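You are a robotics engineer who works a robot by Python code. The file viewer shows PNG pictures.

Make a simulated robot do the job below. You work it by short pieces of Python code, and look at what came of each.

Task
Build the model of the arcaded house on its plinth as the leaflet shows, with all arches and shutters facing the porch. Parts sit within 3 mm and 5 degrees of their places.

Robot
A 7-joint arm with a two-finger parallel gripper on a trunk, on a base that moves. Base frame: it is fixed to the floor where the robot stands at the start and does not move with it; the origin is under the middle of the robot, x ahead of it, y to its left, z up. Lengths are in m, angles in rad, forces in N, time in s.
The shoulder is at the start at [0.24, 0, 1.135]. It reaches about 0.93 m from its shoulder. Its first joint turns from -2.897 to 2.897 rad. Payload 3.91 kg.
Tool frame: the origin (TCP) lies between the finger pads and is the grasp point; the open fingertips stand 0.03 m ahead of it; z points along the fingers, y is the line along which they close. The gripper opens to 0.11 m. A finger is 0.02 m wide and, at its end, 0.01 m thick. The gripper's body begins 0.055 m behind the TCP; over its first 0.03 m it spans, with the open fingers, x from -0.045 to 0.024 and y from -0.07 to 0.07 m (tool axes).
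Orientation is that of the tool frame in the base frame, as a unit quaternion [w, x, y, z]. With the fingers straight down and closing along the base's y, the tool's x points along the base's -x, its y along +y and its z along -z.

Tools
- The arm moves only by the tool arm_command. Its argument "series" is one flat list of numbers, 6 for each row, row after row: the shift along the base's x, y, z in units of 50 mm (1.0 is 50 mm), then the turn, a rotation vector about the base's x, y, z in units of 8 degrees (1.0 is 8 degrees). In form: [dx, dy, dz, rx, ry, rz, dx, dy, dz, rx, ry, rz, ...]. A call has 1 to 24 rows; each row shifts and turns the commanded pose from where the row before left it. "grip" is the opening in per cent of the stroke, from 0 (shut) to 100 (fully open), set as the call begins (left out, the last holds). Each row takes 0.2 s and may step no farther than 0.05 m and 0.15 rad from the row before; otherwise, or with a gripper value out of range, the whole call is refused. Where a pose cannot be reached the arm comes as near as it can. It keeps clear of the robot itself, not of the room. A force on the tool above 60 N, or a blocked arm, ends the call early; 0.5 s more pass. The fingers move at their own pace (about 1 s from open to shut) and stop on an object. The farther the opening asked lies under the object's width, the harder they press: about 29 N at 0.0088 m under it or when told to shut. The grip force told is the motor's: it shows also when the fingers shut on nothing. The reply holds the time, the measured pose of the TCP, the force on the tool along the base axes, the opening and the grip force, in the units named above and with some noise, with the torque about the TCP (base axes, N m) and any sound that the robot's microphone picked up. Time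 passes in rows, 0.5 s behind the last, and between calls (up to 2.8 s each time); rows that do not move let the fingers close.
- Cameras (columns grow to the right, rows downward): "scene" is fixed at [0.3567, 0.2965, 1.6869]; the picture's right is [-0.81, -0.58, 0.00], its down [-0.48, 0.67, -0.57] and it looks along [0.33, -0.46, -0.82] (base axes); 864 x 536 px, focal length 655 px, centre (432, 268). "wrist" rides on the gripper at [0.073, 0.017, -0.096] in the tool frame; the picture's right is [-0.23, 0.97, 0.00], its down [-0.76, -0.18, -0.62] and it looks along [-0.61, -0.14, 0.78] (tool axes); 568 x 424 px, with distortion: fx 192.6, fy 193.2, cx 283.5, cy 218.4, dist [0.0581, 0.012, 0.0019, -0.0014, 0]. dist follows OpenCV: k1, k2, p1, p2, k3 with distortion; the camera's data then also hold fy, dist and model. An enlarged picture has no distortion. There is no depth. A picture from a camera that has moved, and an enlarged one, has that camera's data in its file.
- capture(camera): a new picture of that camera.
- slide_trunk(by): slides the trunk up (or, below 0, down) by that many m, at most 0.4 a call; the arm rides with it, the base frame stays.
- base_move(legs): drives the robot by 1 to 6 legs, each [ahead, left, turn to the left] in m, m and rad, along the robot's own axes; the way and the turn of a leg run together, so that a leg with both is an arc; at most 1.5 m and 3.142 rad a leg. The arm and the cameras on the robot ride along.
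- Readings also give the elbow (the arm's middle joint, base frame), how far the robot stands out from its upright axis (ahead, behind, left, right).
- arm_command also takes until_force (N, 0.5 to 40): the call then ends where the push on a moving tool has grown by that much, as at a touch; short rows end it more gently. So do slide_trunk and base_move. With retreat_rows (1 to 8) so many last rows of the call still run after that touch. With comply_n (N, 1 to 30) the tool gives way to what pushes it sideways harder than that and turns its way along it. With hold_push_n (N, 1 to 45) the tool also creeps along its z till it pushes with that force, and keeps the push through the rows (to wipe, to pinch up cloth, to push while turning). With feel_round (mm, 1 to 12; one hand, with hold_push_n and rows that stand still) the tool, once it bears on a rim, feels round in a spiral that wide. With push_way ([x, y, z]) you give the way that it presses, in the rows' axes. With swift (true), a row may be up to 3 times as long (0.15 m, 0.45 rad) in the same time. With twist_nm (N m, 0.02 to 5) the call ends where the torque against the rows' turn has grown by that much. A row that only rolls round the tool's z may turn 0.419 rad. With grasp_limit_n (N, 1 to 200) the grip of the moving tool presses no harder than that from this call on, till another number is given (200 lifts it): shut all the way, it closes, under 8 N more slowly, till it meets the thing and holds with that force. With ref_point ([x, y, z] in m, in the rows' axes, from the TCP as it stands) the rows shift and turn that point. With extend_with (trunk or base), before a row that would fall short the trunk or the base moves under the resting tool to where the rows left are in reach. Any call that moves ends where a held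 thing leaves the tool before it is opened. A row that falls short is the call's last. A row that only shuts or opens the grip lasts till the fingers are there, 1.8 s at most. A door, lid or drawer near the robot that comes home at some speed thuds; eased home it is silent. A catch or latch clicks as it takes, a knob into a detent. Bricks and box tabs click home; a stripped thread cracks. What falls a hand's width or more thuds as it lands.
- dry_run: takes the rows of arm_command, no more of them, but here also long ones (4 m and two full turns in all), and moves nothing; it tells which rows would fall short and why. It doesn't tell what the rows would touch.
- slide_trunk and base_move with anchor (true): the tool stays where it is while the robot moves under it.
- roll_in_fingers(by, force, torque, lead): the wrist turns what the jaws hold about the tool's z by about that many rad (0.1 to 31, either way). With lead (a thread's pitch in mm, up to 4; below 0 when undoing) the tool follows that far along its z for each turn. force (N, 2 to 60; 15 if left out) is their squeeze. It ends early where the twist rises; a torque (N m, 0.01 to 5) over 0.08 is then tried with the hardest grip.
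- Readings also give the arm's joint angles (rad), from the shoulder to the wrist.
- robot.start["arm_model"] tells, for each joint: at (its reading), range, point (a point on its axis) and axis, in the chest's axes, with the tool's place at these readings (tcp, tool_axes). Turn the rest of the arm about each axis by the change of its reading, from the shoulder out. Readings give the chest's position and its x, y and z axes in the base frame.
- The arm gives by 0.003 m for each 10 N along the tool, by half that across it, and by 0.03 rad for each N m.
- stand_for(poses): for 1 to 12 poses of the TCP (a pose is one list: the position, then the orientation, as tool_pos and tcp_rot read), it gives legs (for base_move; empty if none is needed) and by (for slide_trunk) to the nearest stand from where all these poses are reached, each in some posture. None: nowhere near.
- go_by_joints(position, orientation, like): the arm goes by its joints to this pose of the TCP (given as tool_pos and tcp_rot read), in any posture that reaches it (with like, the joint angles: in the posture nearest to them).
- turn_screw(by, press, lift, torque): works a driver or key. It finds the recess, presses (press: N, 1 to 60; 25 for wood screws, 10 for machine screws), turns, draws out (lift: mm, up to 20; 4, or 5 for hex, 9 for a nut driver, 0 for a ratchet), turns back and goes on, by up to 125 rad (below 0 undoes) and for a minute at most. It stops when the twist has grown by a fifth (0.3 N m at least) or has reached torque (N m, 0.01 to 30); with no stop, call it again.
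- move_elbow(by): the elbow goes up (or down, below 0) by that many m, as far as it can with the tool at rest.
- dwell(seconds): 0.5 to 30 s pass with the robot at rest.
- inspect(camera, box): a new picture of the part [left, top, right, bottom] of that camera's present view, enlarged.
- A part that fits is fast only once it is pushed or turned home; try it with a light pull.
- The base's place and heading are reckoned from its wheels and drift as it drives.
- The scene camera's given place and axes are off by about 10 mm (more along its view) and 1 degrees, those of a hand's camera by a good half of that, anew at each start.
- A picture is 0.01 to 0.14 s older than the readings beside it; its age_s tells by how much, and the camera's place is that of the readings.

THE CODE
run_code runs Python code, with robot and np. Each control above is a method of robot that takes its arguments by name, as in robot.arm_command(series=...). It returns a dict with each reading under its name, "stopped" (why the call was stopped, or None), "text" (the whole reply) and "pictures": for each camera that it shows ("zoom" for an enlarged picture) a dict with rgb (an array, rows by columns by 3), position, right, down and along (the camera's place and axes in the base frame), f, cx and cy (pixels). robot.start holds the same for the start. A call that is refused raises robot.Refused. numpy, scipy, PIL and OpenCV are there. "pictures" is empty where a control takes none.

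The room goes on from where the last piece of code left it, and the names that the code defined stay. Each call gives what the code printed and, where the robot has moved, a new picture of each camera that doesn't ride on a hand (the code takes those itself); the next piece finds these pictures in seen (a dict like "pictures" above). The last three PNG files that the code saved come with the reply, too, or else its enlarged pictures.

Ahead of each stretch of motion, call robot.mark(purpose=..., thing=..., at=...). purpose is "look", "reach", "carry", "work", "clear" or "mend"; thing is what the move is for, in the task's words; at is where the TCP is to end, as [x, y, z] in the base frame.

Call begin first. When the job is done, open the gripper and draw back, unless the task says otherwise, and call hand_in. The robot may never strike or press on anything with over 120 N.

Request:
begin()

```text
The code runs in /workdir/runs/start0.
time: 0.0
tool_pos: [0.4716, 0.1985, 1.1034]
tcp_rot: [0.001, 0.0, 1.0, 0.001]
force: [-0.2, 0.0, -0.2]
wrist_torque: [-0.02, -0.03, 0.0]
gripper_width: 0.11
finger_force: 0.0
joint angles: [-1.798, 1.557, 0.993, 2.321, 1.162, 1.993, 2.534]
elbow: [0.1861, 0.3586, 1.1494]
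trunk travel left (down, up): [-0.65, 0.032]
robot x, y, heading: [-0.0003, -0.0001, -0.002]
stands out: [0.522, 0.34, 0.427, 0.34]
chest position: [0.1402, -0.0001, 1.1359]
chest axes: [[1.0, 0.0, 0.0], [0.0, 1.0, 0.0], [0.0, 0.0, 1.0]]
at 0 s; pictures: scene
```

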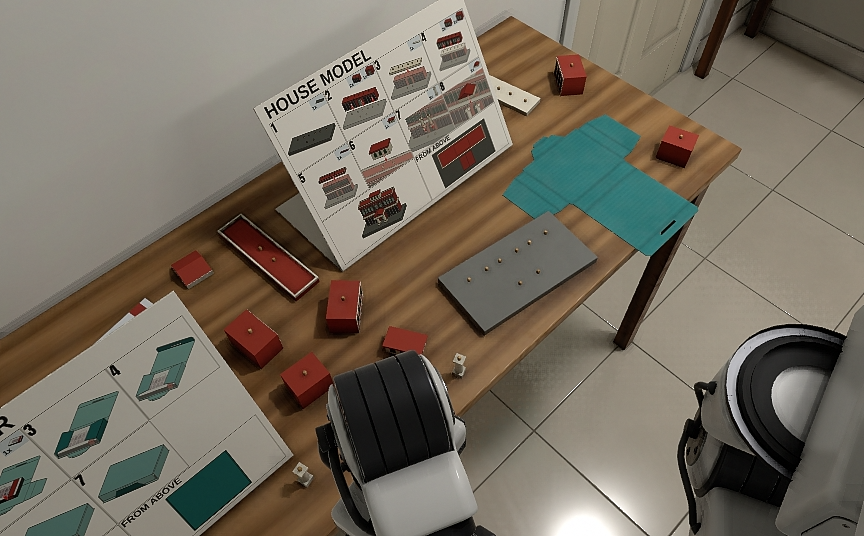

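```python
from PIL import Image
print(robot.start.keys())
print(robot.start['arm_model'])
for k,v in robot.start['pictures'].items():
    print(k,{a:b for a,b in v.items() if a!='rgb'})
r=robot.inspect(camera='scene',box=[250,0,520,275])
print(r['text']); print({a:(b if a!='rgb' else b.shape) for a,b in r['pictures']['zoom'].items()})
Image.fromarray(r['pictures']['zoom']['rgb']).save('a.png')
r=robot.capture(camera='wrist')
print(r['pictures'].keys())
Image.fromarray(r['pictures']['wrist']['rgb']).save('w.png')
print({a:(b if a!='rgb' else b.shape) for a,b in r['pictures']['wrist'].items()})
```

```text
dict_keys(['stopped', 'text', 'time', 'tool_pos', 'tcp_rot', 'force', 'wrist_torque', 'gripper_width', 'finger_force', 'joint angles', 'elbow', 'trunk travel left (down, up)', 'robot x, y, heading', 'stands out', 'chest position', 'chest axes', 'pictures', 'arm_model'])
{'at': [-1.79839, 1.55596, 0.99257, 2.32164, 1.16274, 1.99282, 2.53422], 'range': [[-2.86234, 2.86234], [-1.15192, 2.16421], [-2.56563, 2.56563], [0.03491, 2.56563], [-2.86234, 2.86234], [-2.00713, 2.00713], [-3.00197, 3.00197]], 'point': [[0.1, 0.0, 0.1], [0.1, 0.0, 0.0], [0.0756, 0.1052, -0.0016], [0.0475, 0.3576, 0.0139], [0.1476, 0.3275, 0.0739], [0.3309, 0.2001, 0.1742], [0.3309, 0.2, 0.1042]], 'axis': [[0.0, 0.0, -1.0], [0.9742, 0.2256, 0.0], [-0.2256, 0.9741, -0.0148], [0.5352, 0.1112, -0.8374], [0.7491, -0.5206, 0.4096], [0.5708, 0.8211, -0.0001], [0.0, -0.0001, -1.0]], 'slides': [False, False, False, False, False, False, False], 'tcp': [0.3309, 0.2, -0.0308], 'tool_axes': [[-1.0, 0.0001, 0.0], [0.0001, 1.0, -0.0001], [0.0, -0.0001, -1.0]]}
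scene {'position': array([0.3567, 0.2965, 1.6869]), 'right': array([-0.8135, -0.5815,  0.    ]), 'down': array([-0.479 ,  0.67  , -0.5671]), 'along': array([ 0.3298, -0.4614, -0.8236]), 'f': 655.0, 'cx': 432.0, 'cy': 268.0, 'age_s': 0.058}
wrist {'position': array([0.3983, 0.2173, 1.1995]), 'right': array([2.267e-01, 9.739e-01, 1.000e-04]), 'down': array([ 0.7619, -0.1774,  0.6229]), 'along': array([ 0.6067, -0.1411, -0.7823]), 'f': 192.6, 'cx': 283.5, 'cy': 218.4, 'fy': 193.2, 'dist': array([ 0.0581,  0.012 ,  0.0019, -0.0014,  0.    ]), 'model': 'radial', 'age_s': 0.045}
1.95 times; it has an f, cx and cy of its own
{'position': array([0.3567, 0.2965, 1.6869]), 'right': array([-0.8135, -0.5815,  0.    ]), 'down': array([-0.479 ,  0.67  , -0.5671]), 'along': array([ 0.3298, -0.4614, -0.8236]), 'f': 1276.6, 'cx': 523.6, 'cy': 522.4, 'age_s': 0.058, 'rgb': (536, 864, 3)}
dict_keys(['wrist'])
{'position': array([0.3983, 0.2173, 1.1995]), 'right': array([2.267e-01, 9.739e-01, 1.000e-04]), 'down': array([ 0.7619, -0.1774,  0.6229]), 'along': array([ 0.6067, -0.1411, -0.7823]), 'f': 192.6, 'cx': 283.5, 'cy': 218.4, 'fy': 193.2, 'dist': array([ 0.0581,  0.012 ,  0.0019, -0.0014,  0.    ]), 'model': 'radial', 'age_s': 0.045, 'rgb': (424, 568, 3)}
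at 0 s; pictures: a.png, w.png
```

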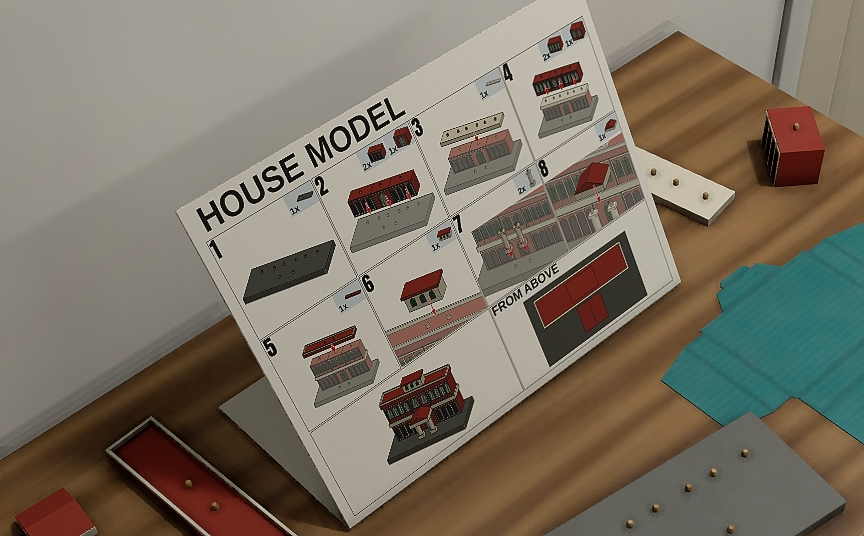

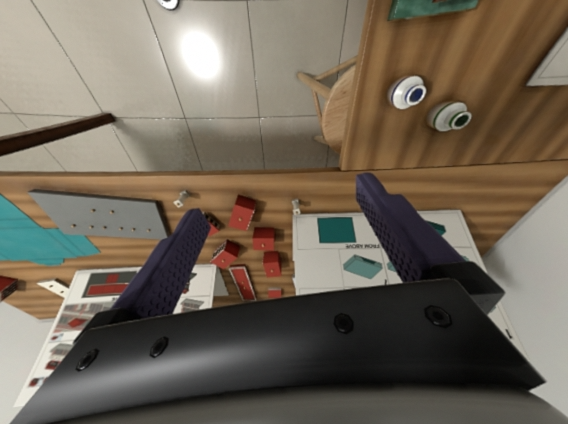

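```python
def zoom(box,name,cam='scene'):
    r=robot.inspect(camera=cam,box=box)
    p=r['pictures']['zoom']
    Image.fromarray(p['rgb']).save(name)
    return p
z1=zoom([270,80,414,170],'a.png')
z2=zoom([365,0,509,100],'b.png')
z3=zoom([290,130,434,245],'c.png')
```

```text
at 0 s; pictures: a.png, b.png, c.png
```

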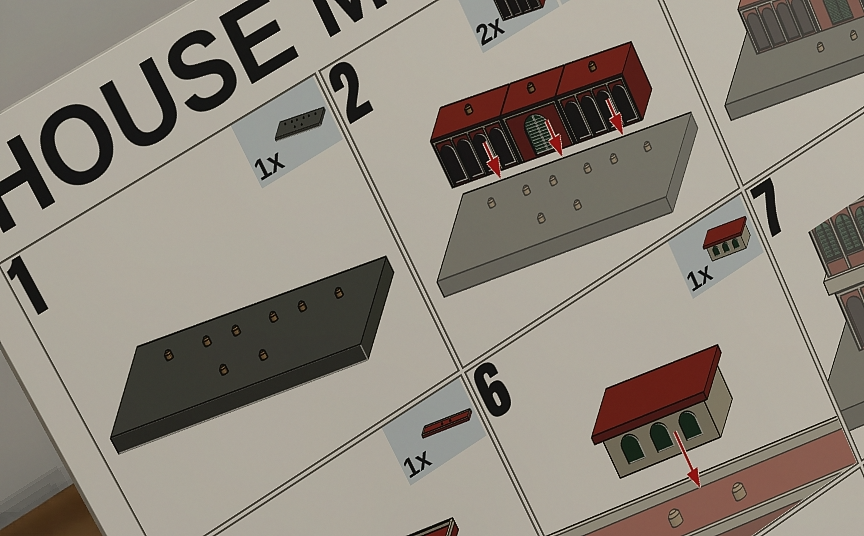

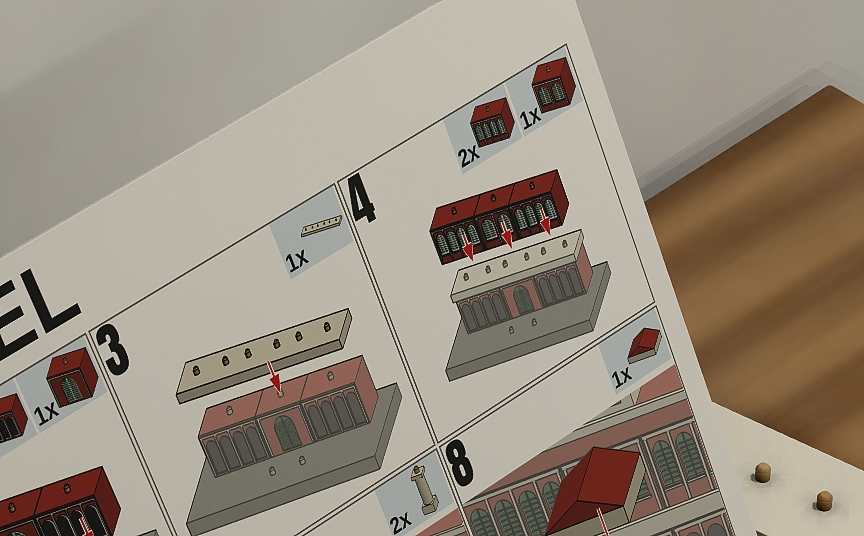

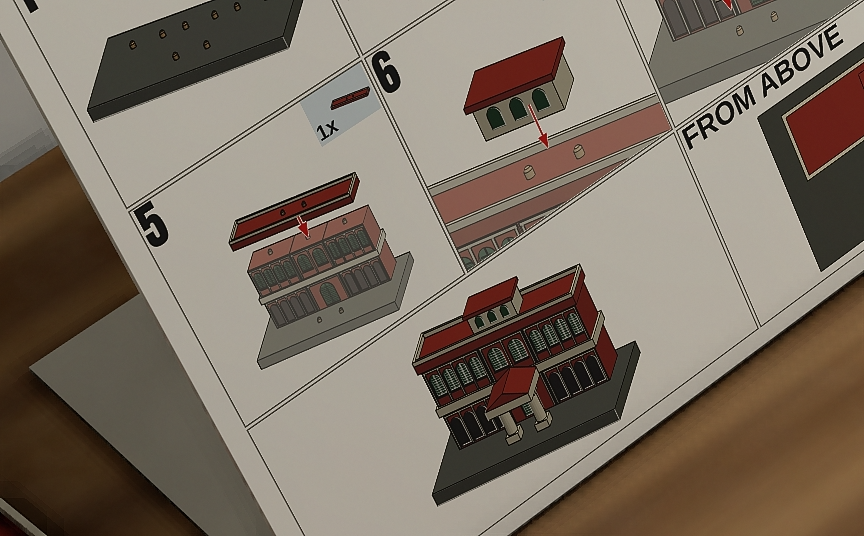

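```python
z4=zoom([390,65,520,200],'a.png')
z5=zoom([160,200,400,350],'b.png')
z6=zoom([260,300,500,500],'c.png')
```

```text
at 0 s; pictures: a.png, b.png, c.png
```

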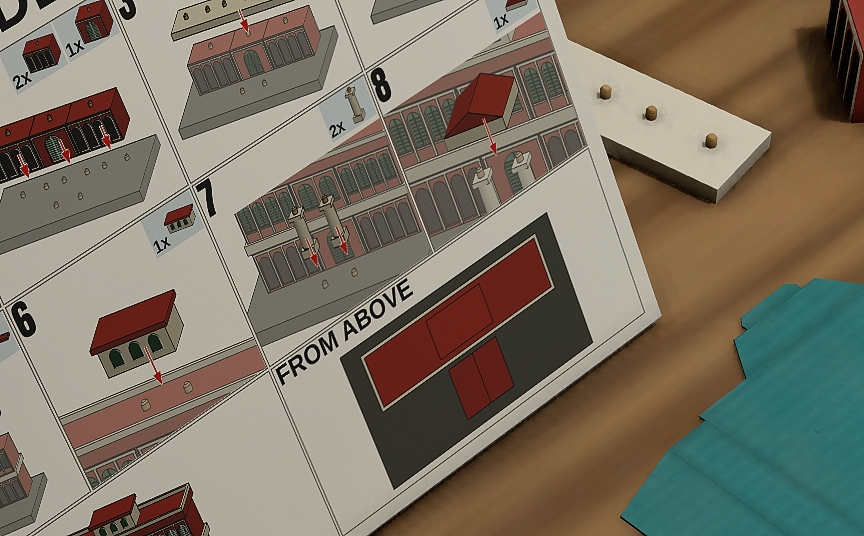

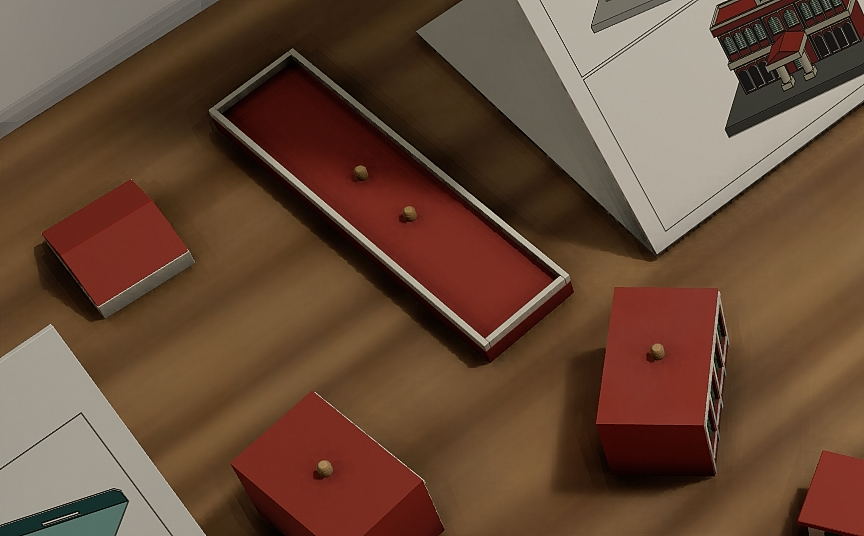

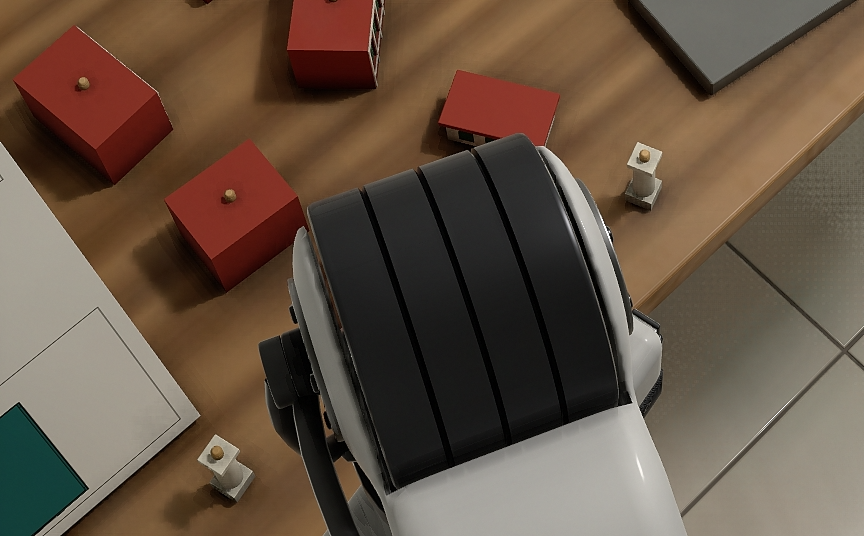

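```python
z7=zoom([480,30,720,180],'a.png')
z8=zoom([410,200,630,345],'b.png')
z9=zoom([150,170,330,310],'c.png','wrist')
```

```text
at 0 s; pictures: a.png, b.png, c.png
```

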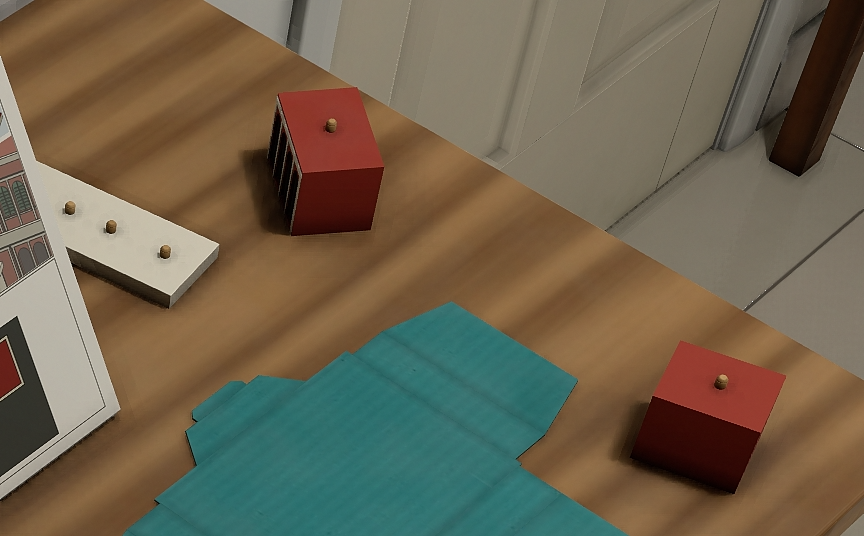

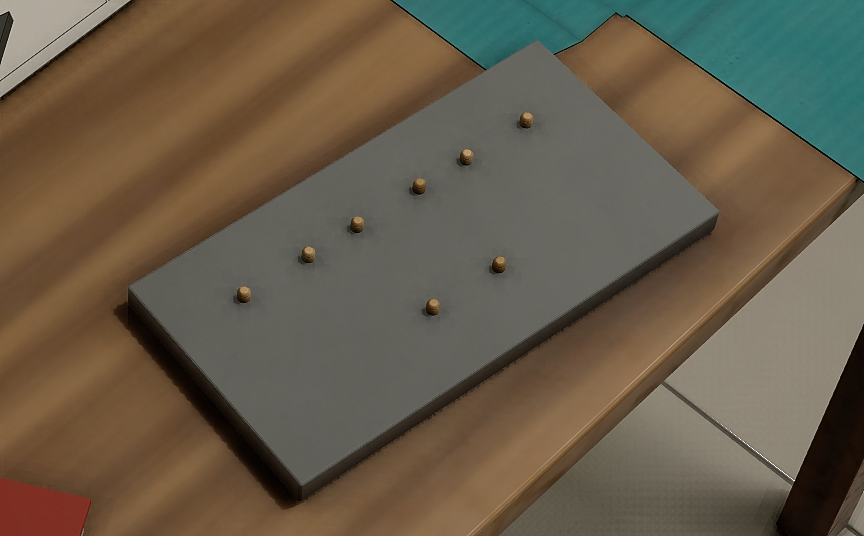

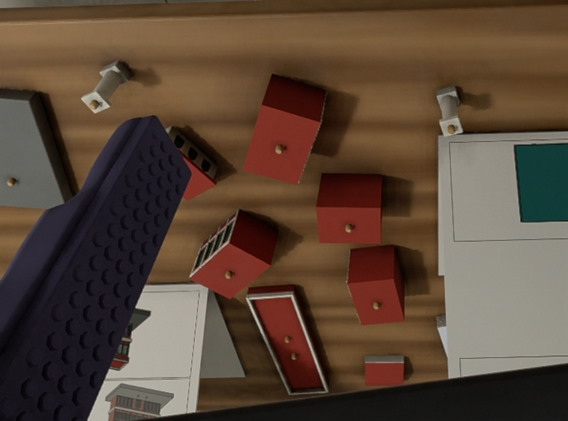

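```python
import cv2
from scipy.spatial.transform import Rotation as Ro
from scipy.optimize import least_squares
np.set_printoptions(precision=4,suppress=True,linewidth=160)
def ray(p,u,v):
    if 'dist' in p and p.get('dist') is not None and np.any(p['dist']):
        K=np.array([[p['f'],0,p['cx']],[0,p.get('fy',p['f']),p['cy']],[0,0,1]])
        x,y=cv2.undistortPointsIter(np.array([[[u,v]]],float),K,np.array(p['dist'],float),None,None,(3,100,1e-9))[0,0]
    else:
        x=(u-p['cx'])/p['f'];y=(v-p['cy'])/p.get('fy',p['f'])
    d=np.array(p['along'])+x*np.array(p['right'])+y*np.array(p['down'])
    return np.array(p['position']),d/np.linalg.norm(d)
def onz(p,u,v,z):
    o,d=ray(p,u,v);return o+d*(z-o[2])/d[2]
def tri(*obs):
    A=np.zeros((3,3));b=np.zeros(3);rs=[ray(*o) for o in obs]
    for o,d in rs:
        M=np.eye(3)-np.outer(d,d);A+=M;b+=M@o
    X=np.linalg.solve(A,b)
    return X,[round(float(np.linalg.norm(np.cross(X-o,d))),4) for o,d in rs]
def proj(p,X):
    X=np.atleast_2d(X)-p['position']
    x=X@p['right']/(X@p['along']);y=X@p['down']/(X@p['along'])
    if 'dist' in p and p.get('dist') is not None:
        k1,k2,p1,p2,k3=p['dist'];r2=x*x+y*y;s=1+k1*r2+k2*r2**2+k3*r2**3
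        x,y=x*s+2*p1*x*y+p2*(r2+2*x*x),y*s+p1*(r2+2*y*y)+2*p2*x*y
    return np.c_[p['cx']+p['f']*x,p['cy']+p.get('fy',p['f'])*y]
print({a:b for a,b in z9.items() if a!='rgb'})
print('col1',tri((z6,645,156),(z9,94,104)))
print('col2',tri((z6,217,453),(z9,451,129)))
print('blk',tri((z6,229,196),(z9,349,228)))
print('blk',tri((z6,83,83),(z9,376,306)))
print('blk',tri((z5,656,352),(z9,229,274)))
print('roofpeg',tri((z5,409,213),(z9,287,339)),tri((z5,360,172),(z9,293,356)))
print('plinthpeg',tri((z8,244,294),(z9,12,182)))
print('plinth corner',tri((z8,301,486),(z9,27,92)))
```

```text
{'position': array([0.3983, 0.2173, 1.1995]), 'right': array([0.2267, 0.9739, 0.0001]), 'down': array([ 0.7619, -0.1774,  0.6229]), 'along': array([ 0.6067, -0.1411, -0.7823]), 'f': 589.1, 'cx': 410.8, 'cy': 146.9, 'age_s': 0.045}
col1 (array([ 0.5767, -0.0664,  0.8451]), [0.0071, 0.0071])
col2 (array([0.6361, 0.1874, 0.8823]), [0.0025, 0.0025])
blk (array([0.7262, 0.0853, 0.8671]), [0.0042, 0.0042])
blk (array([0.835 , 0.0793, 0.8639]), [0.0032, 0.0032])
blk (array([ 0.7676, -0.0416,  0.8566]), [0.0051, 0.0051])
roofpeg (array([ 0.9205, -0.0478,  0.8244]), [0.0037, 0.0037]) (array([ 0.955 , -0.0528,  0.8236]), [0.0029, 0.0029])
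plinthpeg (array([ 0.6496, -0.2038,  0.8161]), [0.0065, 0.0065])
plinth corner (array([ 0.5826, -0.1528,  0.7921]), [0.0043, 0.0043])
at 0 s; pictures: none, as the robot has not moved
```

```python
S0=robot.start['pictures']['scene'];W0=robot.start['pictures']['wrist']
T=0.785
def sh(n,p,pts,z):
    P=np.array([onz(p,u,v,z) for u,v in pts]);print(n);print(P[:,:2].round(4).tolist(), 'sides',np.linalg.norm(P-np.roll(P,-1,0),axis=1))
    return P
sh('plinth',z8,[(128,288),(538,41),(719,213),(301,486)],T+.015)
sh('plinth pegs',z8,[(244,292),(308,252),(357,222),(419,183),(466,155),(526,118),(499,262),(432,305)],T+.022)
sh('blkR1',z7,[(278,94),(357,87),(384,167),(301,172)],T+.055)
sh('blkR2',z7,[(681,341),(786,375),(761,433),(652,397)],T+.055)
sh('slab',z7,[(36,161),(219,244),(170,294),(68,250)],T+.012)
sh('slabpegs',z7,[(69,206),(111,225),(165,250)],T+.02)
sh('roof',z5,[(209,111),(292,49),(571,277),(487,347)],T+.018)
sh('porchroof',z5,[(42,234),(132,180),(190,250),(99,306)],T+.012)
sh('blkA',z5,[(614,287),(718,289),(706,425),(597,423)],T+.055)
sh('blkB',z6,[(15,79),(77,27),(158,92),(95,150)],T+.055)
sh('blkC',z6,[(165,201),(249,141),(298,196),(213,260)],T+.055)
sh('dormer',z6,[(458,70),(560,93),(545,146),(440,121)],T+.035)
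sh('cols',z6,[(645,156),(217,453)],T+.065)
sh('leaflet base',S0,[(343,270),(512,146),(276,208)],T)
sh('table',S0,[(513,16),(741,149),(470,405),(0,340)],T)
sh('leaflet2',S0,[(293,455),(210,535)],T)
```

```text
plinth
[[0.6928, -0.1899], [0.6161, -0.4173], [0.5, -0.3775], [0.5769, -0.1509]] sides [0.24   0.1227 0.2393 0.1224]
plinth pegs
[[0.6478, -0.2138], [0.6366, -0.2478], [0.6277, -0.2741], [0.6164, -0.3086], [0.6073, -0.3344], [0.5958, -0.3687], [0.5653, -0.2922], [0.5776, -0.2556]] sides [0.0358 0.0278 0.0362 0.0274 0.0362 0.0823 0.0385 0.0818]
blkR1
[[0.7925, -0.7469], [0.7592, -0.7784], [0.7142, -0.7259], [0.7492, -0.6956]] sides [0.0459 0.0692 0.0463 0.0671]
blkR2
[[0.5247, -0.6933], [0.4708, -0.7013], [0.4648, -0.6552], [0.5198, -0.6469]] sides [0.0545 0.0465 0.0556 0.0466]
slab
[[0.8988, -0.6653], [0.7766, -0.6652], [0.778, -0.6141], [0.843, -0.6117]] sides [0.1221 0.0512 0.065  0.0773]
slabpegs
[[0.8578, -0.6349], [0.8301, -0.635], [0.7948, -0.6349]] sides [0.0277 0.0353 0.063 ]
roof
[[1.0524, -0.0483], [1.0475, -0.0987], [0.849, -0.0767], [0.8546, -0.0267]] sides [0.0506 0.1997 0.0504 0.199 ]
porchroof
[[1.0674, 0.045], [1.0566, -0.0007], [1.005, 0.0115], [1.0159, 0.0571]] sides [0.047  0.053  0.0469 0.0528]
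blkA
[[0.8098, -0.068], [0.7724, -0.0934], [0.7335, -0.0377], [0.7711, -0.012]] sides [0.0452 0.0679 0.0456 0.068 ]
blkB
[[0.8809, 0.0896], [0.8768, 0.0458], [0.8112, 0.0499], [0.8144, 0.0955]] sides [0.044  0.0657 0.0457 0.0668]
blkC
[[0.7633, 0.0957], [0.7508, 0.0434], [0.7082, 0.0527], [0.7203, 0.1057]] sides [0.0537 0.0436 0.0544 0.0442]
dormer
[[0.6938, -0.0649], [0.6383, -0.0865], [0.6257, -0.0549], [0.6821, -0.0335]] sides [0.0595 0.034  0.0604 0.0335]
cols
[[0.5699, -0.0687], [0.6478, 0.1805]] sides [0.2611 0.2611]
leaflet base
[[0.8363, -0.1191], [0.7582, -0.5291], [1.0199, -0.1526]] sides [0.4173 0.4584 0.1866]
table
[[0.9727, -0.882], [0.3981, -0.7767], [0.5313, -0.0433], [1.185, 0.2922]] sides [0.5842 0.7454 0.7348 1.1932]
leaflet2
[[0.6914, 0.1622], [0.7075, 0.304]] sides [0.1427 0.1427]
at 0 s; pictures: none, as the robot has not moved
```

```python
def mosaic(box,cam='scene',k=6):
    # stitch enlarged pictures to one virtual pinhole picture (scene cam only)
    l,t,r_,b=box;Wd,Hh=864/k,536/k
    out=np.zeros((int((b-t)*k),int((r_-l)*k),3),np.uint8)
    y=t
    while y<b:
        x=l
        while x<r_:
            xx=min(x,864-Wd);yy=min(y,536-Hh)
            p=robot.inspect(camera=cam,box=[xx,yy,xx+Wd,yy+Hh])['pictures']['zoom']
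            s=655*k/p['f']
            M=np.array([[s,0,(432-l)*k-s*p['cx']],[0,s,(268-t)*k-s*p['cy']]])
            w=cv2.warpAffine(p['rgb'],M,out.shape[1::-1],flags=cv2.INTER_CUBIC)
            m=cv2.warpAffine(np.full(p['rgb'].shape[:2],255,np.uint8),M,out.shape[1::-1])
            m=cv2.erode(m,np.ones((5,5),np.uint8))>250
            out[m]=w[m]
            x+=Wd-4
        y+=Hh-4
    q={a:b_ for a,b_ in p.items() if a!='rgb'};q.update(rgb=out,f=655.*k,cx=(432-l)*k,cy=(268-t)*k)
    return q
LM=mosaic([245,0,525,275])
# leaflet corners in the z-picture from first zoom (f 1276.6)
def conv(p,q,pts): 
    pts=np.array(pts,float);return np.c_[(pts[:,0]-p['cx'])/p['f']*q['f']+q['cx'],(pts[:,1]-p['cy'])/p['f']*q['f']+q['cy']]
pz={'f':1276.6,'cx':523.6,'cy':522.4}
src=conv(pz,LM,[(176,210),(580,-22),(680,282),(349,527)])
H=cv2.getPerspectiveTransform(src.astype('f4'),np.array([[0,0],[2100,0],[2100,1485],[0,1485]],'f4'))
LR=cv2.warpPerspective(LM['rgb'],H,(2100,1485),flags=cv2.INTER_CUBIC)
LRb=np.clip(LR*1.35,0,255).astype('u1')
Image.fromarray(LRb[100:1050,:1100]).save('a.png');Image.fromarray(LRb[100:1050,1000:]).save('b.png');Image.fromarray(LRb[950:,:]).save('c.png')
```

```text
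at 0 s; pictures: a.png, b.png
```

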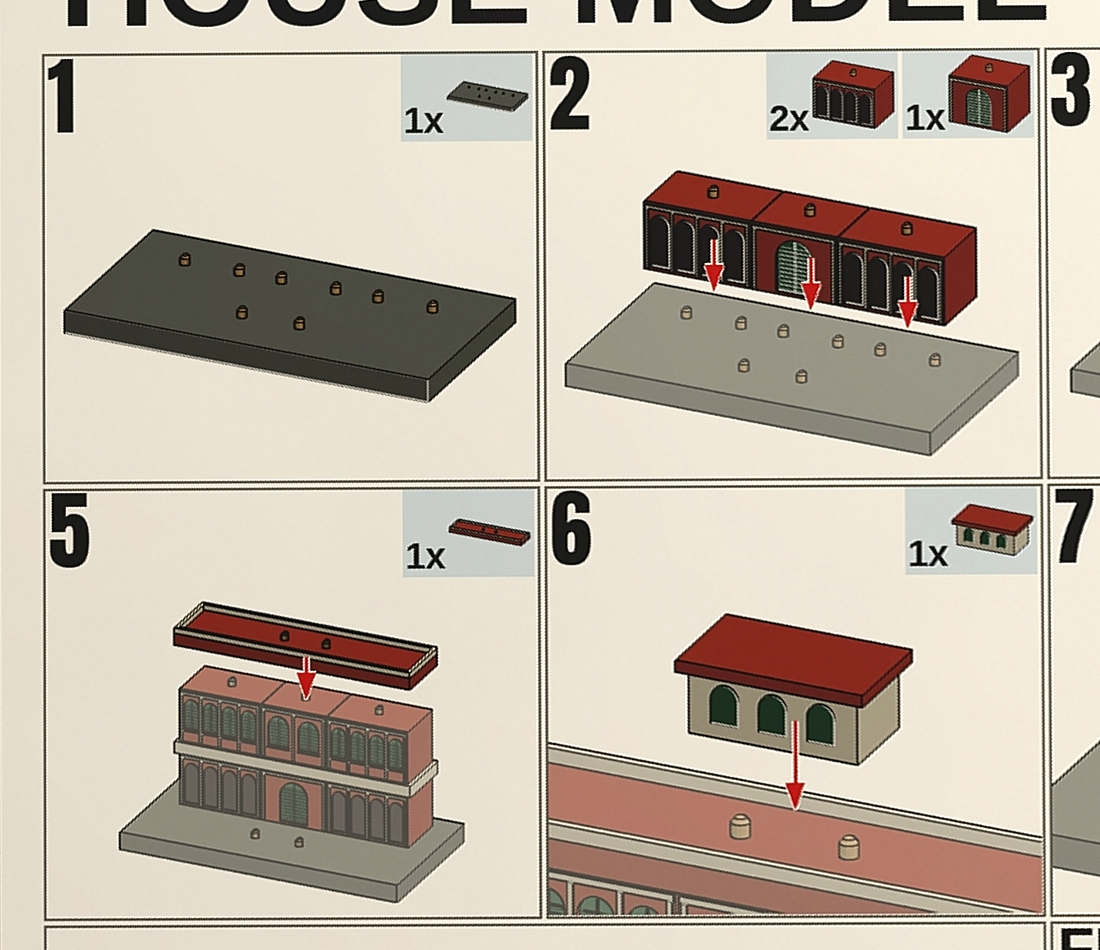

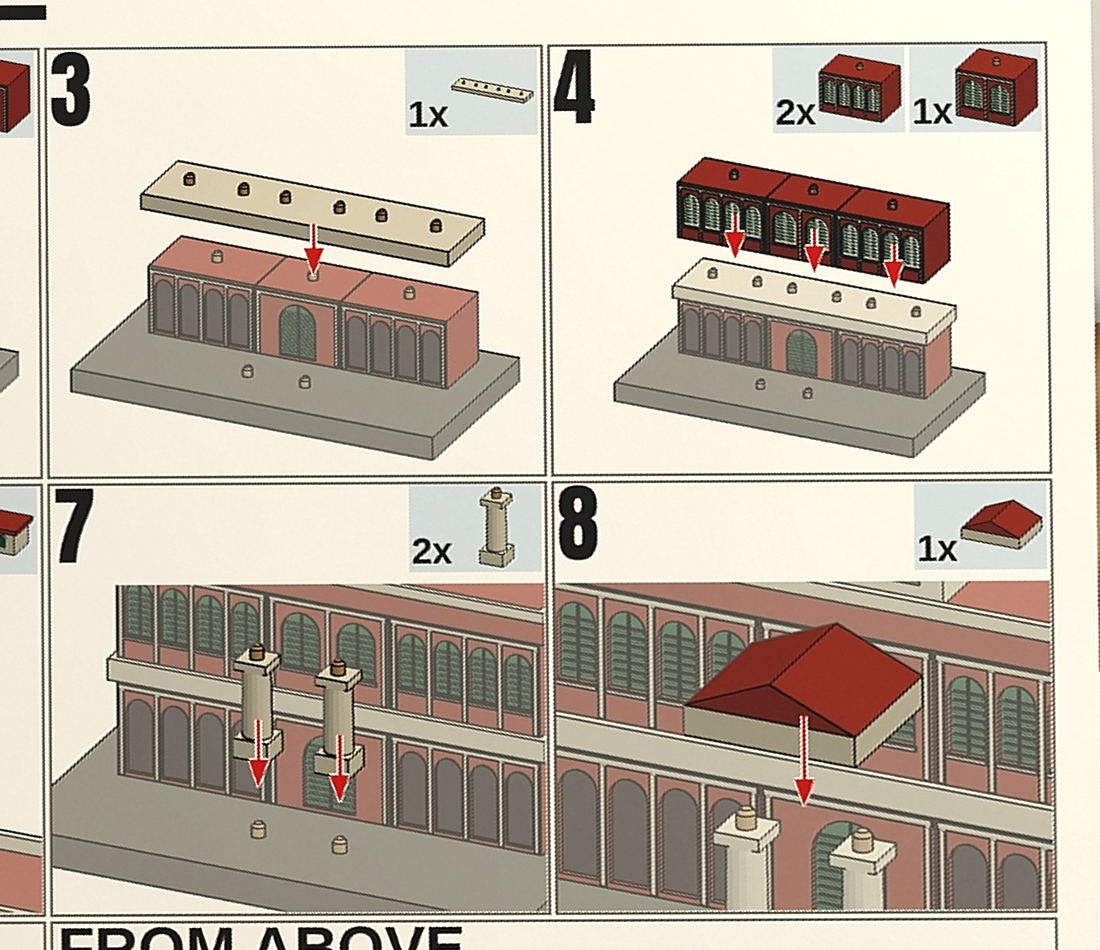

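```python
Image.fromarray(cv2.resize(LRb[1000:,200:900],None,fx=1.6,fy=1.6,interpolation=cv2.INTER_CUBIC)).save('a.png');Image.fromarray(cv2.resize(LRb[1000:,1100:2000],None,fx=1.4,fy=1.4,interpolation=cv2.INTER_CUBIC)).save('b.png')
import os;print(os.listdir('.'))
```

```text
['now.json', '.link', '.new', 'a.png', '.mark', 'c.png', 'w.png', '.shown', 'printed.txt', 'pics', 'b.png']
at 0 s; pictures: a.png, b.png
```

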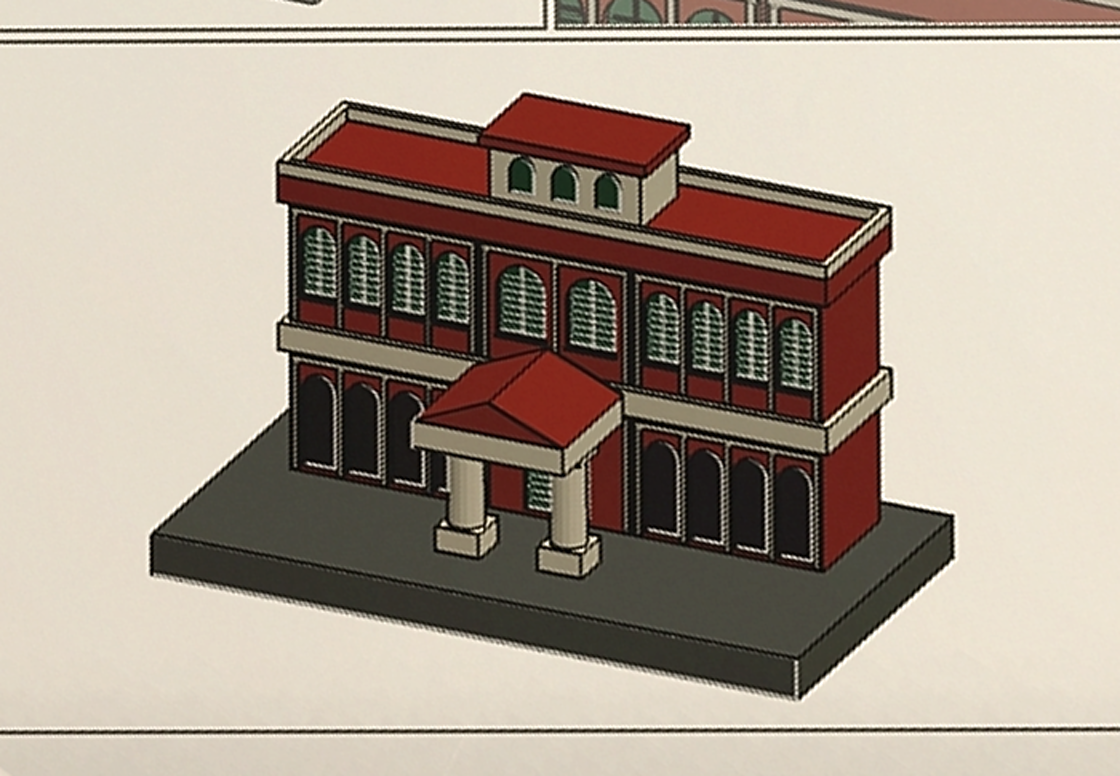

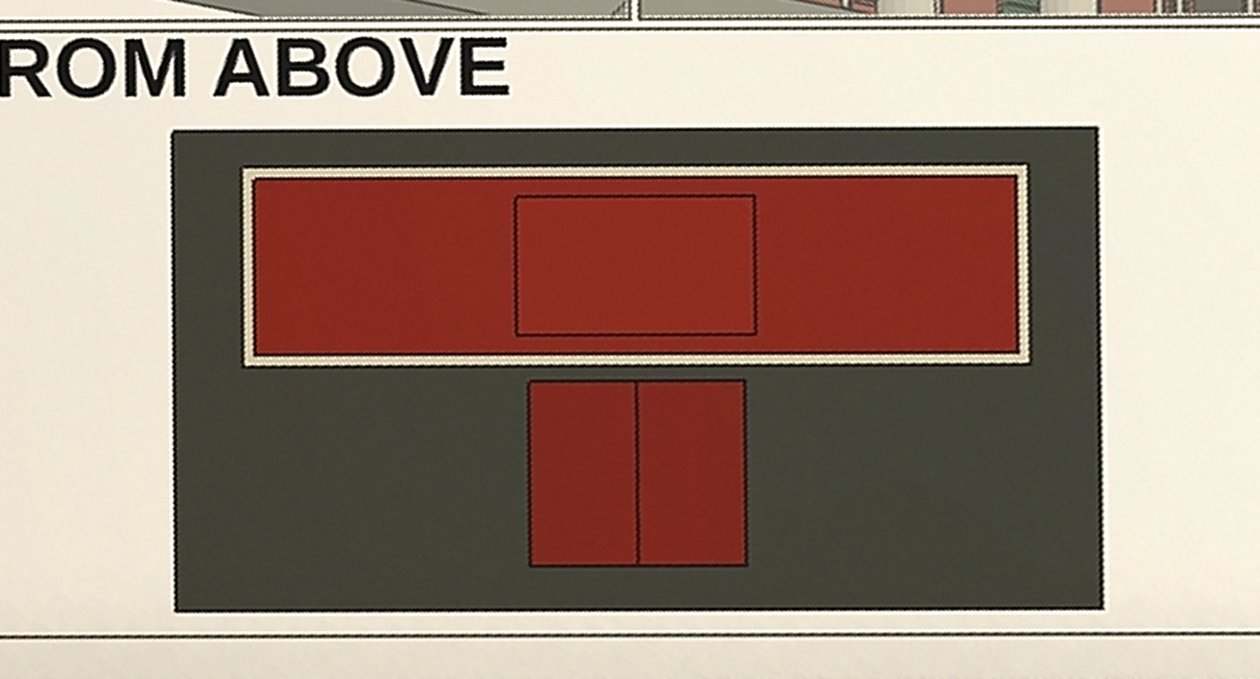

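```python
AM=robot.start['arm_model'];q0=np.array(AM['at']);RNG=np.array(AM['range'])
PT=np.array(AM['point']);AX=np.array(AM['axis']);AX/=np.linalg.norm(AX,axis=1)[:,None]
def fk(q,chest):
    R=np.eye(3);t=np.zeros(3);pts=[]
    for i in range(7):
        pts.append(R@PT[i]+t+chest)
        Ri=Ro.from_rotvec(AX[i]*(q[i]-q0[i])).as_matrix()
        t=t+R@(PT[i]-Ri@PT[i]);R=R@Ri
    return R@np.array(AM['tcp'])+t+chest,R@np.array(AM['tool_axes']).T,np.array(pts)
def Rt(psi,tilt=0):
    a=np.radians(psi);x=np.array([np.cos(a),np.sin(a),0]);z=np.array([0,0,-1.]);y=np.cross(z,x)
    return np.c_[x,y,z]@Ro.from_rotvec([0,np.radians(tilt),0]).as_matrix()
def quat(R):
    x,y,z,w=Ro.from_matrix(R).as_quat();return [w,x,y,z]
def q2R(q): return Ro.from_quat([q[1],q[2],q[3],q[0]]).as_matrix()
def ik(p,R,qi,chest):
    def f(q):
        a,b,pts=fk(q,chest);return np.r_[(a-p)*100,Ro.from_matrix(b@R.T).as_rotvec()*20,(q-qi)*0.03]
    s=least_squares(f,np.clip(qi,RNG[:,0]+1e-3,RNG[:,1]-1e-3),bounds=(RNG[:,0],RNG[:,1]))
    return s.x,np.linalg.norm(s.fun[:3])/100,np.linalg.norm(s.fun[3:6])/20
ch=np.array([0.14,0,1.136])
for q4 in [0.035,0.1,0.2,0.4,0.6,0.8,2.3,2.565]:
    q=q0.copy();q[3]=q4;pts=fk(q,ch)[2];print(q4,np.linalg.norm(pts[5]-pts[1]))
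# leaflet top corners: rectangle on its base edge
b0=onz(S0,343,270,T);b1=onz(S0,512,146,T);e=(b1-b0)/np.linalg.norm(b1-b0)
o,d=ray(pz|{k:S0[k] for k in('position','right','down','along')},176,210)
s=((b0-o)@e)/(d@e);print('top left',o+s*d,np.linalg.norm(o+s*d-b0))
print('other table',onz(W0,341,168,T),onz(W0,372,2,T))
b0=onz(S0,293,455,T);b1=onz(S0,210,535,T);e=(b1-b0)/np.linalg.norm(b1-b0)
o,d=ray(S0,174,292);s=((b0-o)@e)/(d@e);print('leaflet2 top',o+s*d,np.linalg.norm(o+s*d-b0))
z=zoom([215,185,285,240],'a.png','wrist')
z=zoom([210,300,345,420],'b.png')
```

```text
0.035 0.7210594307983734
0.1 0.7225631904585823
0.2 0.7233862046854692
0.4 0.7196104289981756
0.6 0.7086445438083812
0.8 0.6905981166176042
2.3 0.35852969958266523
2.565 0.2723822059016832
top left [ 0.9949 -0.1493  1.0332] 0.2960546749134094
other table [0.6075 0.3024 0.785 ] [0.3738 0.3498 0.785 ]
leaflet2 top [0.8048 0.1493 1.0888] 0.3245751861610055
at 0 s; pictures: a.png, b.png
```

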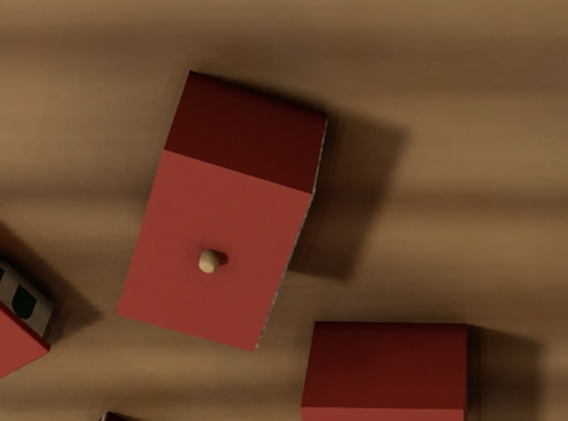

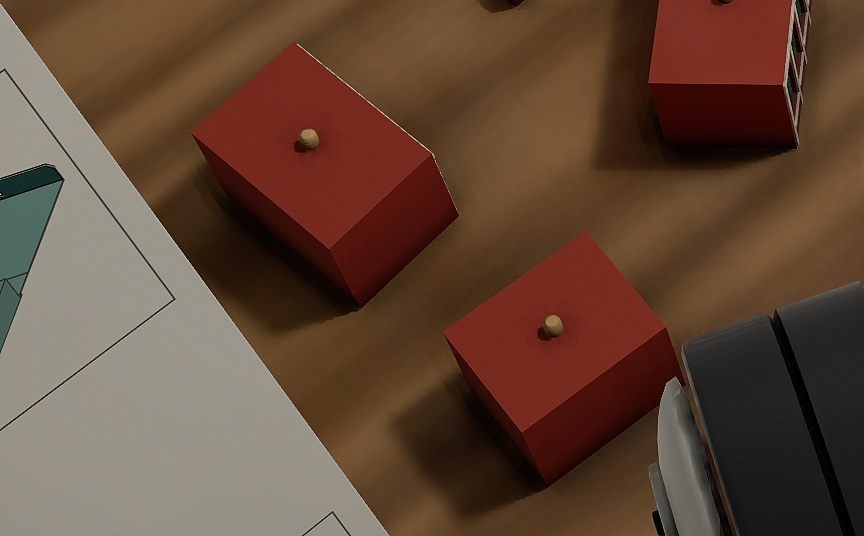

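```python
import time
tg={'R1':([.755,-.737,.83],130),'R2':([.495,-.674,.83],8),'slab':([.877,-.64,.818],180),'roof':([.951,-.063,.818],174),'A':([.77,-.052,.83],305),'B':([.846,.07,.83],356),'C':([.736,.074,.83],77),
'pl_r':([.602,-.351,.845],251),'pl_rh':([.602,-.351,.95],251),'pl_l':([.642,-.231,.845],251),'pl_c':([.622,-.291,.91],251),'pl_top':([.622,-.291,1.0],251)}
for c in [(0.06,-0.27),(0.05,-0.29),(0.07,-0.27)]:
    chest=np.array([c[0]+.14,c[1],1.136]);print(c)
    for k,(p,psi) in tg.items():
        qi=q0.copy();dd=np.array(p[:2])-chest[:2]-[.1,0];qi[0]=-1.0-np.arctan2(dd[1],dd[0]);qi[3]=1.5;qi[6]=0
        q,e1,e2=ik(np.array(p),Rt(psi),qi,chest);print('  ',k,q.round(2),round(e1,4),round(e2,3))
print(robot.stand_for(poses=[list(p)+quat(Rt(psi)) for p,psi in tg.values()]))
t=time.time();SM0=mosaic([160,30,760,500]);print(time.time()-t)
```

```text
(0.06, -0.27)
   R1 [0.27 1.4  1.58 1.04 1.72 1.48 2.7 ] 0.0 0.0
   R2 [ 0.14  0.88  1.36  1.96  2.18  1.97 -2.03] 0.0 0.0
   slab [0.18 1.38 1.54 0.76 1.72 1.45 2.19] 0.0 0.0
   roof [-0.76  1.48  1.77  0.94  1.57  1.33  3.  ] 0.009 0.077
   A [-1.31  1.32  1.61  1.7   1.82  1.57  0.56] 0.0 0.0
   B [-1.11  1.35  1.5   1.1   1.8   1.53  0.09] 0.0 0.0
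   C [-1.45  1.18  1.42  1.55  1.97  1.7  -1.39] 0.0 0.0
   pl_r [-0.98  1.36  1.78  2.41  1.87  1.59  0.46] 0.0 0.0
   pl_rh [-0.94  1.36  1.43  2.44  1.6   1.82  0.42] 0.0 0.0
   pl_l [-1.3   1.38  1.76  2.31  1.83  1.56  0.87] 0.0 0.0
   pl_c [-1.15  1.37  1.56  2.41  1.7   1.72  0.65] 0.0 0.0
   pl_top [-1.07  1.37  1.26  2.39  1.48  1.93  0.59] 0.0 0.0
(0.05, -0.29)
   R1 [0.22 1.4  1.58 1.09 1.72 1.48 2.71] 0.0 0.0
   R2 [ 0.06  0.87  1.38  2.01  2.18  1.98 -2.01] 0.0 0.0
   slab [0.14 1.38 1.54 0.78 1.72 1.46 2.21] 0.0 0.0
   roof [-0.76  1.49  1.79  0.9   1.57  1.3   3.  ] 0.0142 0.12
   A [-1.29  1.33  1.6   1.63  1.82  1.56  0.62] 0.0 0.0
   B [-1.06  1.36  1.5   0.97  1.78  1.51  0.17] 0.0 0.0
   C [-1.42  1.21  1.42  1.46  1.95  1.67 -1.34] 0.0 0.0
   pl_r [-1.04  1.36  1.78  2.39  1.86  1.58  0.53] 0.0 0.0
   pl_rh [-1.    1.36  1.43  2.43  1.6   1.82  0.49] 0.0 0.0
   pl_l [-1.33  1.38  1.75  2.27  1.83  1.56  0.94] 0.0 0.0
   pl_c [-1.19  1.37  1.56  2.38  1.7   1.72  0.72] 0.0 0.0
   pl_top [-1.12  1.38  1.26  2.36  1.49  1.92  0.67] 0.0 0.0
(0.07, -0.27)
   R1 [0.26 1.4  1.58 1.09 1.72 1.48 2.66] 0.0 0.0
   R2 [ 0.15  0.87  1.36  1.97  2.19  1.98 -2.05] 0.0 0.0
   slab [0.15 1.38 1.55 0.84 1.73 1.46 2.14] 0.0 0.0
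   roof [-0.79  1.48  1.77  0.98  1.57  1.34  3.  ] 0.0069 0.061
   A [-1.33  1.32  1.62  1.74  1.83  1.57  0.55] 0.0 0.0
   B [-1.15  1.34  1.51  1.15  1.81  1.53  0.07] 0.0 0.0
   C [-1.48  1.17  1.42  1.58  1.98  1.71 -1.39] 0.0 0.0
   pl_r [-0.99  1.36  1.79  2.44  1.87  1.59  0.43] 0.0 0.0
   pl_rh [-0.94  1.36  1.43  2.47  1.59  1.83  0.39] 0.0 0.0
   pl_l [-1.32  1.39  1.77  2.34  1.84  1.56  0.86] 0.0 0.0
   pl_c [-1.16  1.37  1.57  2.44  1.7   1.73  0.63] 0.0 0.0
   pl_top [-1.08  1.37  1.25  2.42  1.47  1.93  0.57] 0.0 0.0
{'stopped': None, 'text': 'legs: [[0.15, -0.225, 0.0]]\nby: -0.2', 'legs': [[0.15, -0.225, 0.0]], 'by': -0.2, 'pictures': {}}
33.26777195930481
at 0 s; pictures: scene, 051_zoom.png, 052_zoom.png, 053_zoom.png
```

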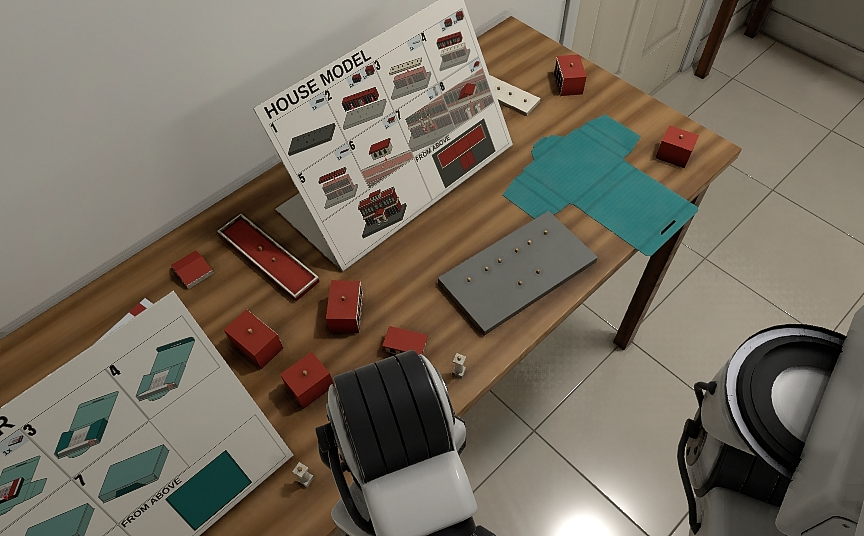

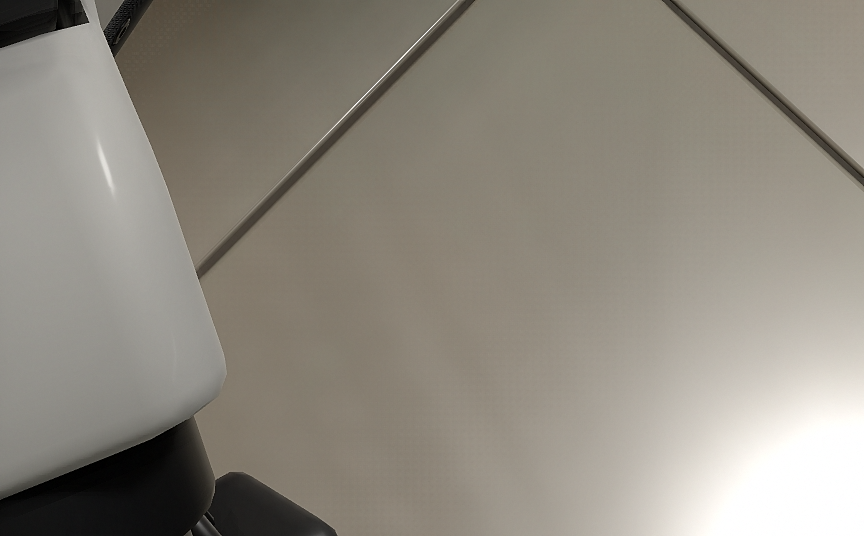

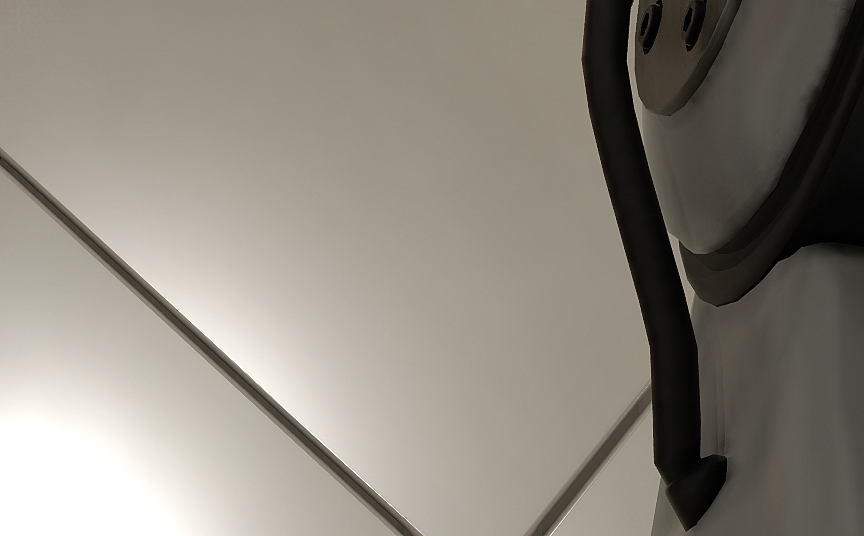

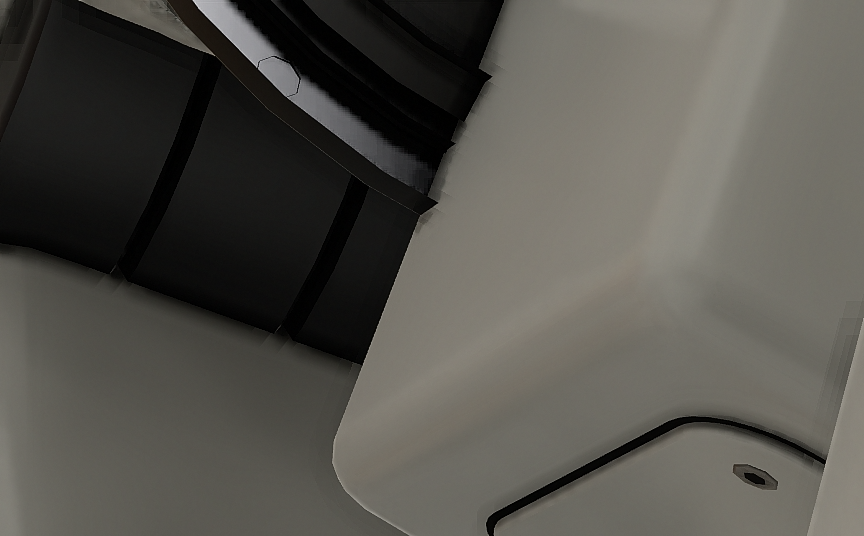

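```python
import pickle
def wmos(box=None,F=900.,tile=(118,88)):
    """stitch wrist zooms into one undistorted pinhole picture; box in normalised coords (x0,y0,x1,y1)"""
    c=robot.capture(camera='wrist');p0=c['pictures']['wrist']
    if box is None: box=(-1.0,-0.9,1.0,0.5)
    x0,y0,x1,y1=box
    Wd,Hh=int((x1-x0)*F),int((y1-y0)*F)
    out=np.zeros((Hh,Wd,3),np.uint8);done=np.zeros((Hh,Wd),bool)
    tw=568/F;th=424/F
    nx=int(np.ceil((x1-x0)/(tw*0.93)));ny=int(np.ceil((y1-y0)/(th*0.93)))
    idp=dict(p0,position=np.zeros(3),right=np.array([1.,0,0]),down=np.array([0,1.,0]),along=np.array([0,0,1.]))
    for j in range(ny):
        for i in range(nx):
            a0=x0+(x1-x0)*i/nx-.012;a1=x0+(x1-x0)*(i+1)/nx+.012;b0=y0+(y1-y0)*j/ny-.012;b1=y0+(y1-y0)*(j+1)/ny+.012
            uv=proj(idp,np.array([[a0,b0,1],[a1,b0,1],[a0,b1,1],[a1,b1,1]]))
            bx=[max(0,uv[:,0].min()),max(0,uv[:,1].min()),min(568,uv[:,0].max()),min(424,uv[:,1].max())]
            p=robot.inspect(camera='wrist',box=[float(v) for v in bx])['pictures']['zoom']
            s=F/p['f']
            M=np.array([[s,0,-x0*F-s*p['cx']+(s-1)*0.5],[0,s,-y0*F-s*p['cy']+(s-1)*0.5]])
            w=cv2.warpAffine(p['rgb'],M,(Wd,Hh),flags=cv2.INTER_CUBIC)
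            m=cv2.warpAffine(np.full(p['rgb'].shape[:2],255,np.uint8),M,(Wd,Hh))
            m=(cv2.erode(m,np.ones((5,5),np.uint8))>250)&~done
            out[m]=w[m];done|=m
    q={k:p0[k] for k in('position','right','down','along')}
    q.update(rgb=out,f=F,cx=-x0*F,cy=-y0*F,cam='wrist')
    return q
t=time.time();V0=wmos((-1.4,-0.35,1.4,0.6));print(time.time()-t,V0['rgb'].shape)
V0['tp']=np.array(robot.start['tool_pos']);V0['tR']=q2R(robot.start['tcp_rot'])
print(robot.start['tool_pos'],robot.start['tcp_rot'])
c=robot.capture(camera='wrist');print(c.keys(),c['text'])
Image.fromarray(cv2.resize(V0['rgb'],None,fx=.6,fy=.6,interpolation=cv2.INTER_AREA)).save('a.png')
```

```text
8.841793060302734 (855, 2520, 3)
[0.4716, 0.1985, 1.1034] [0.001, 0.0, 1.0, 0.001]
dict_keys(['stopped', 'text', 'taken', 'pictures']) taken
at 0 s; pictures: a.png
```

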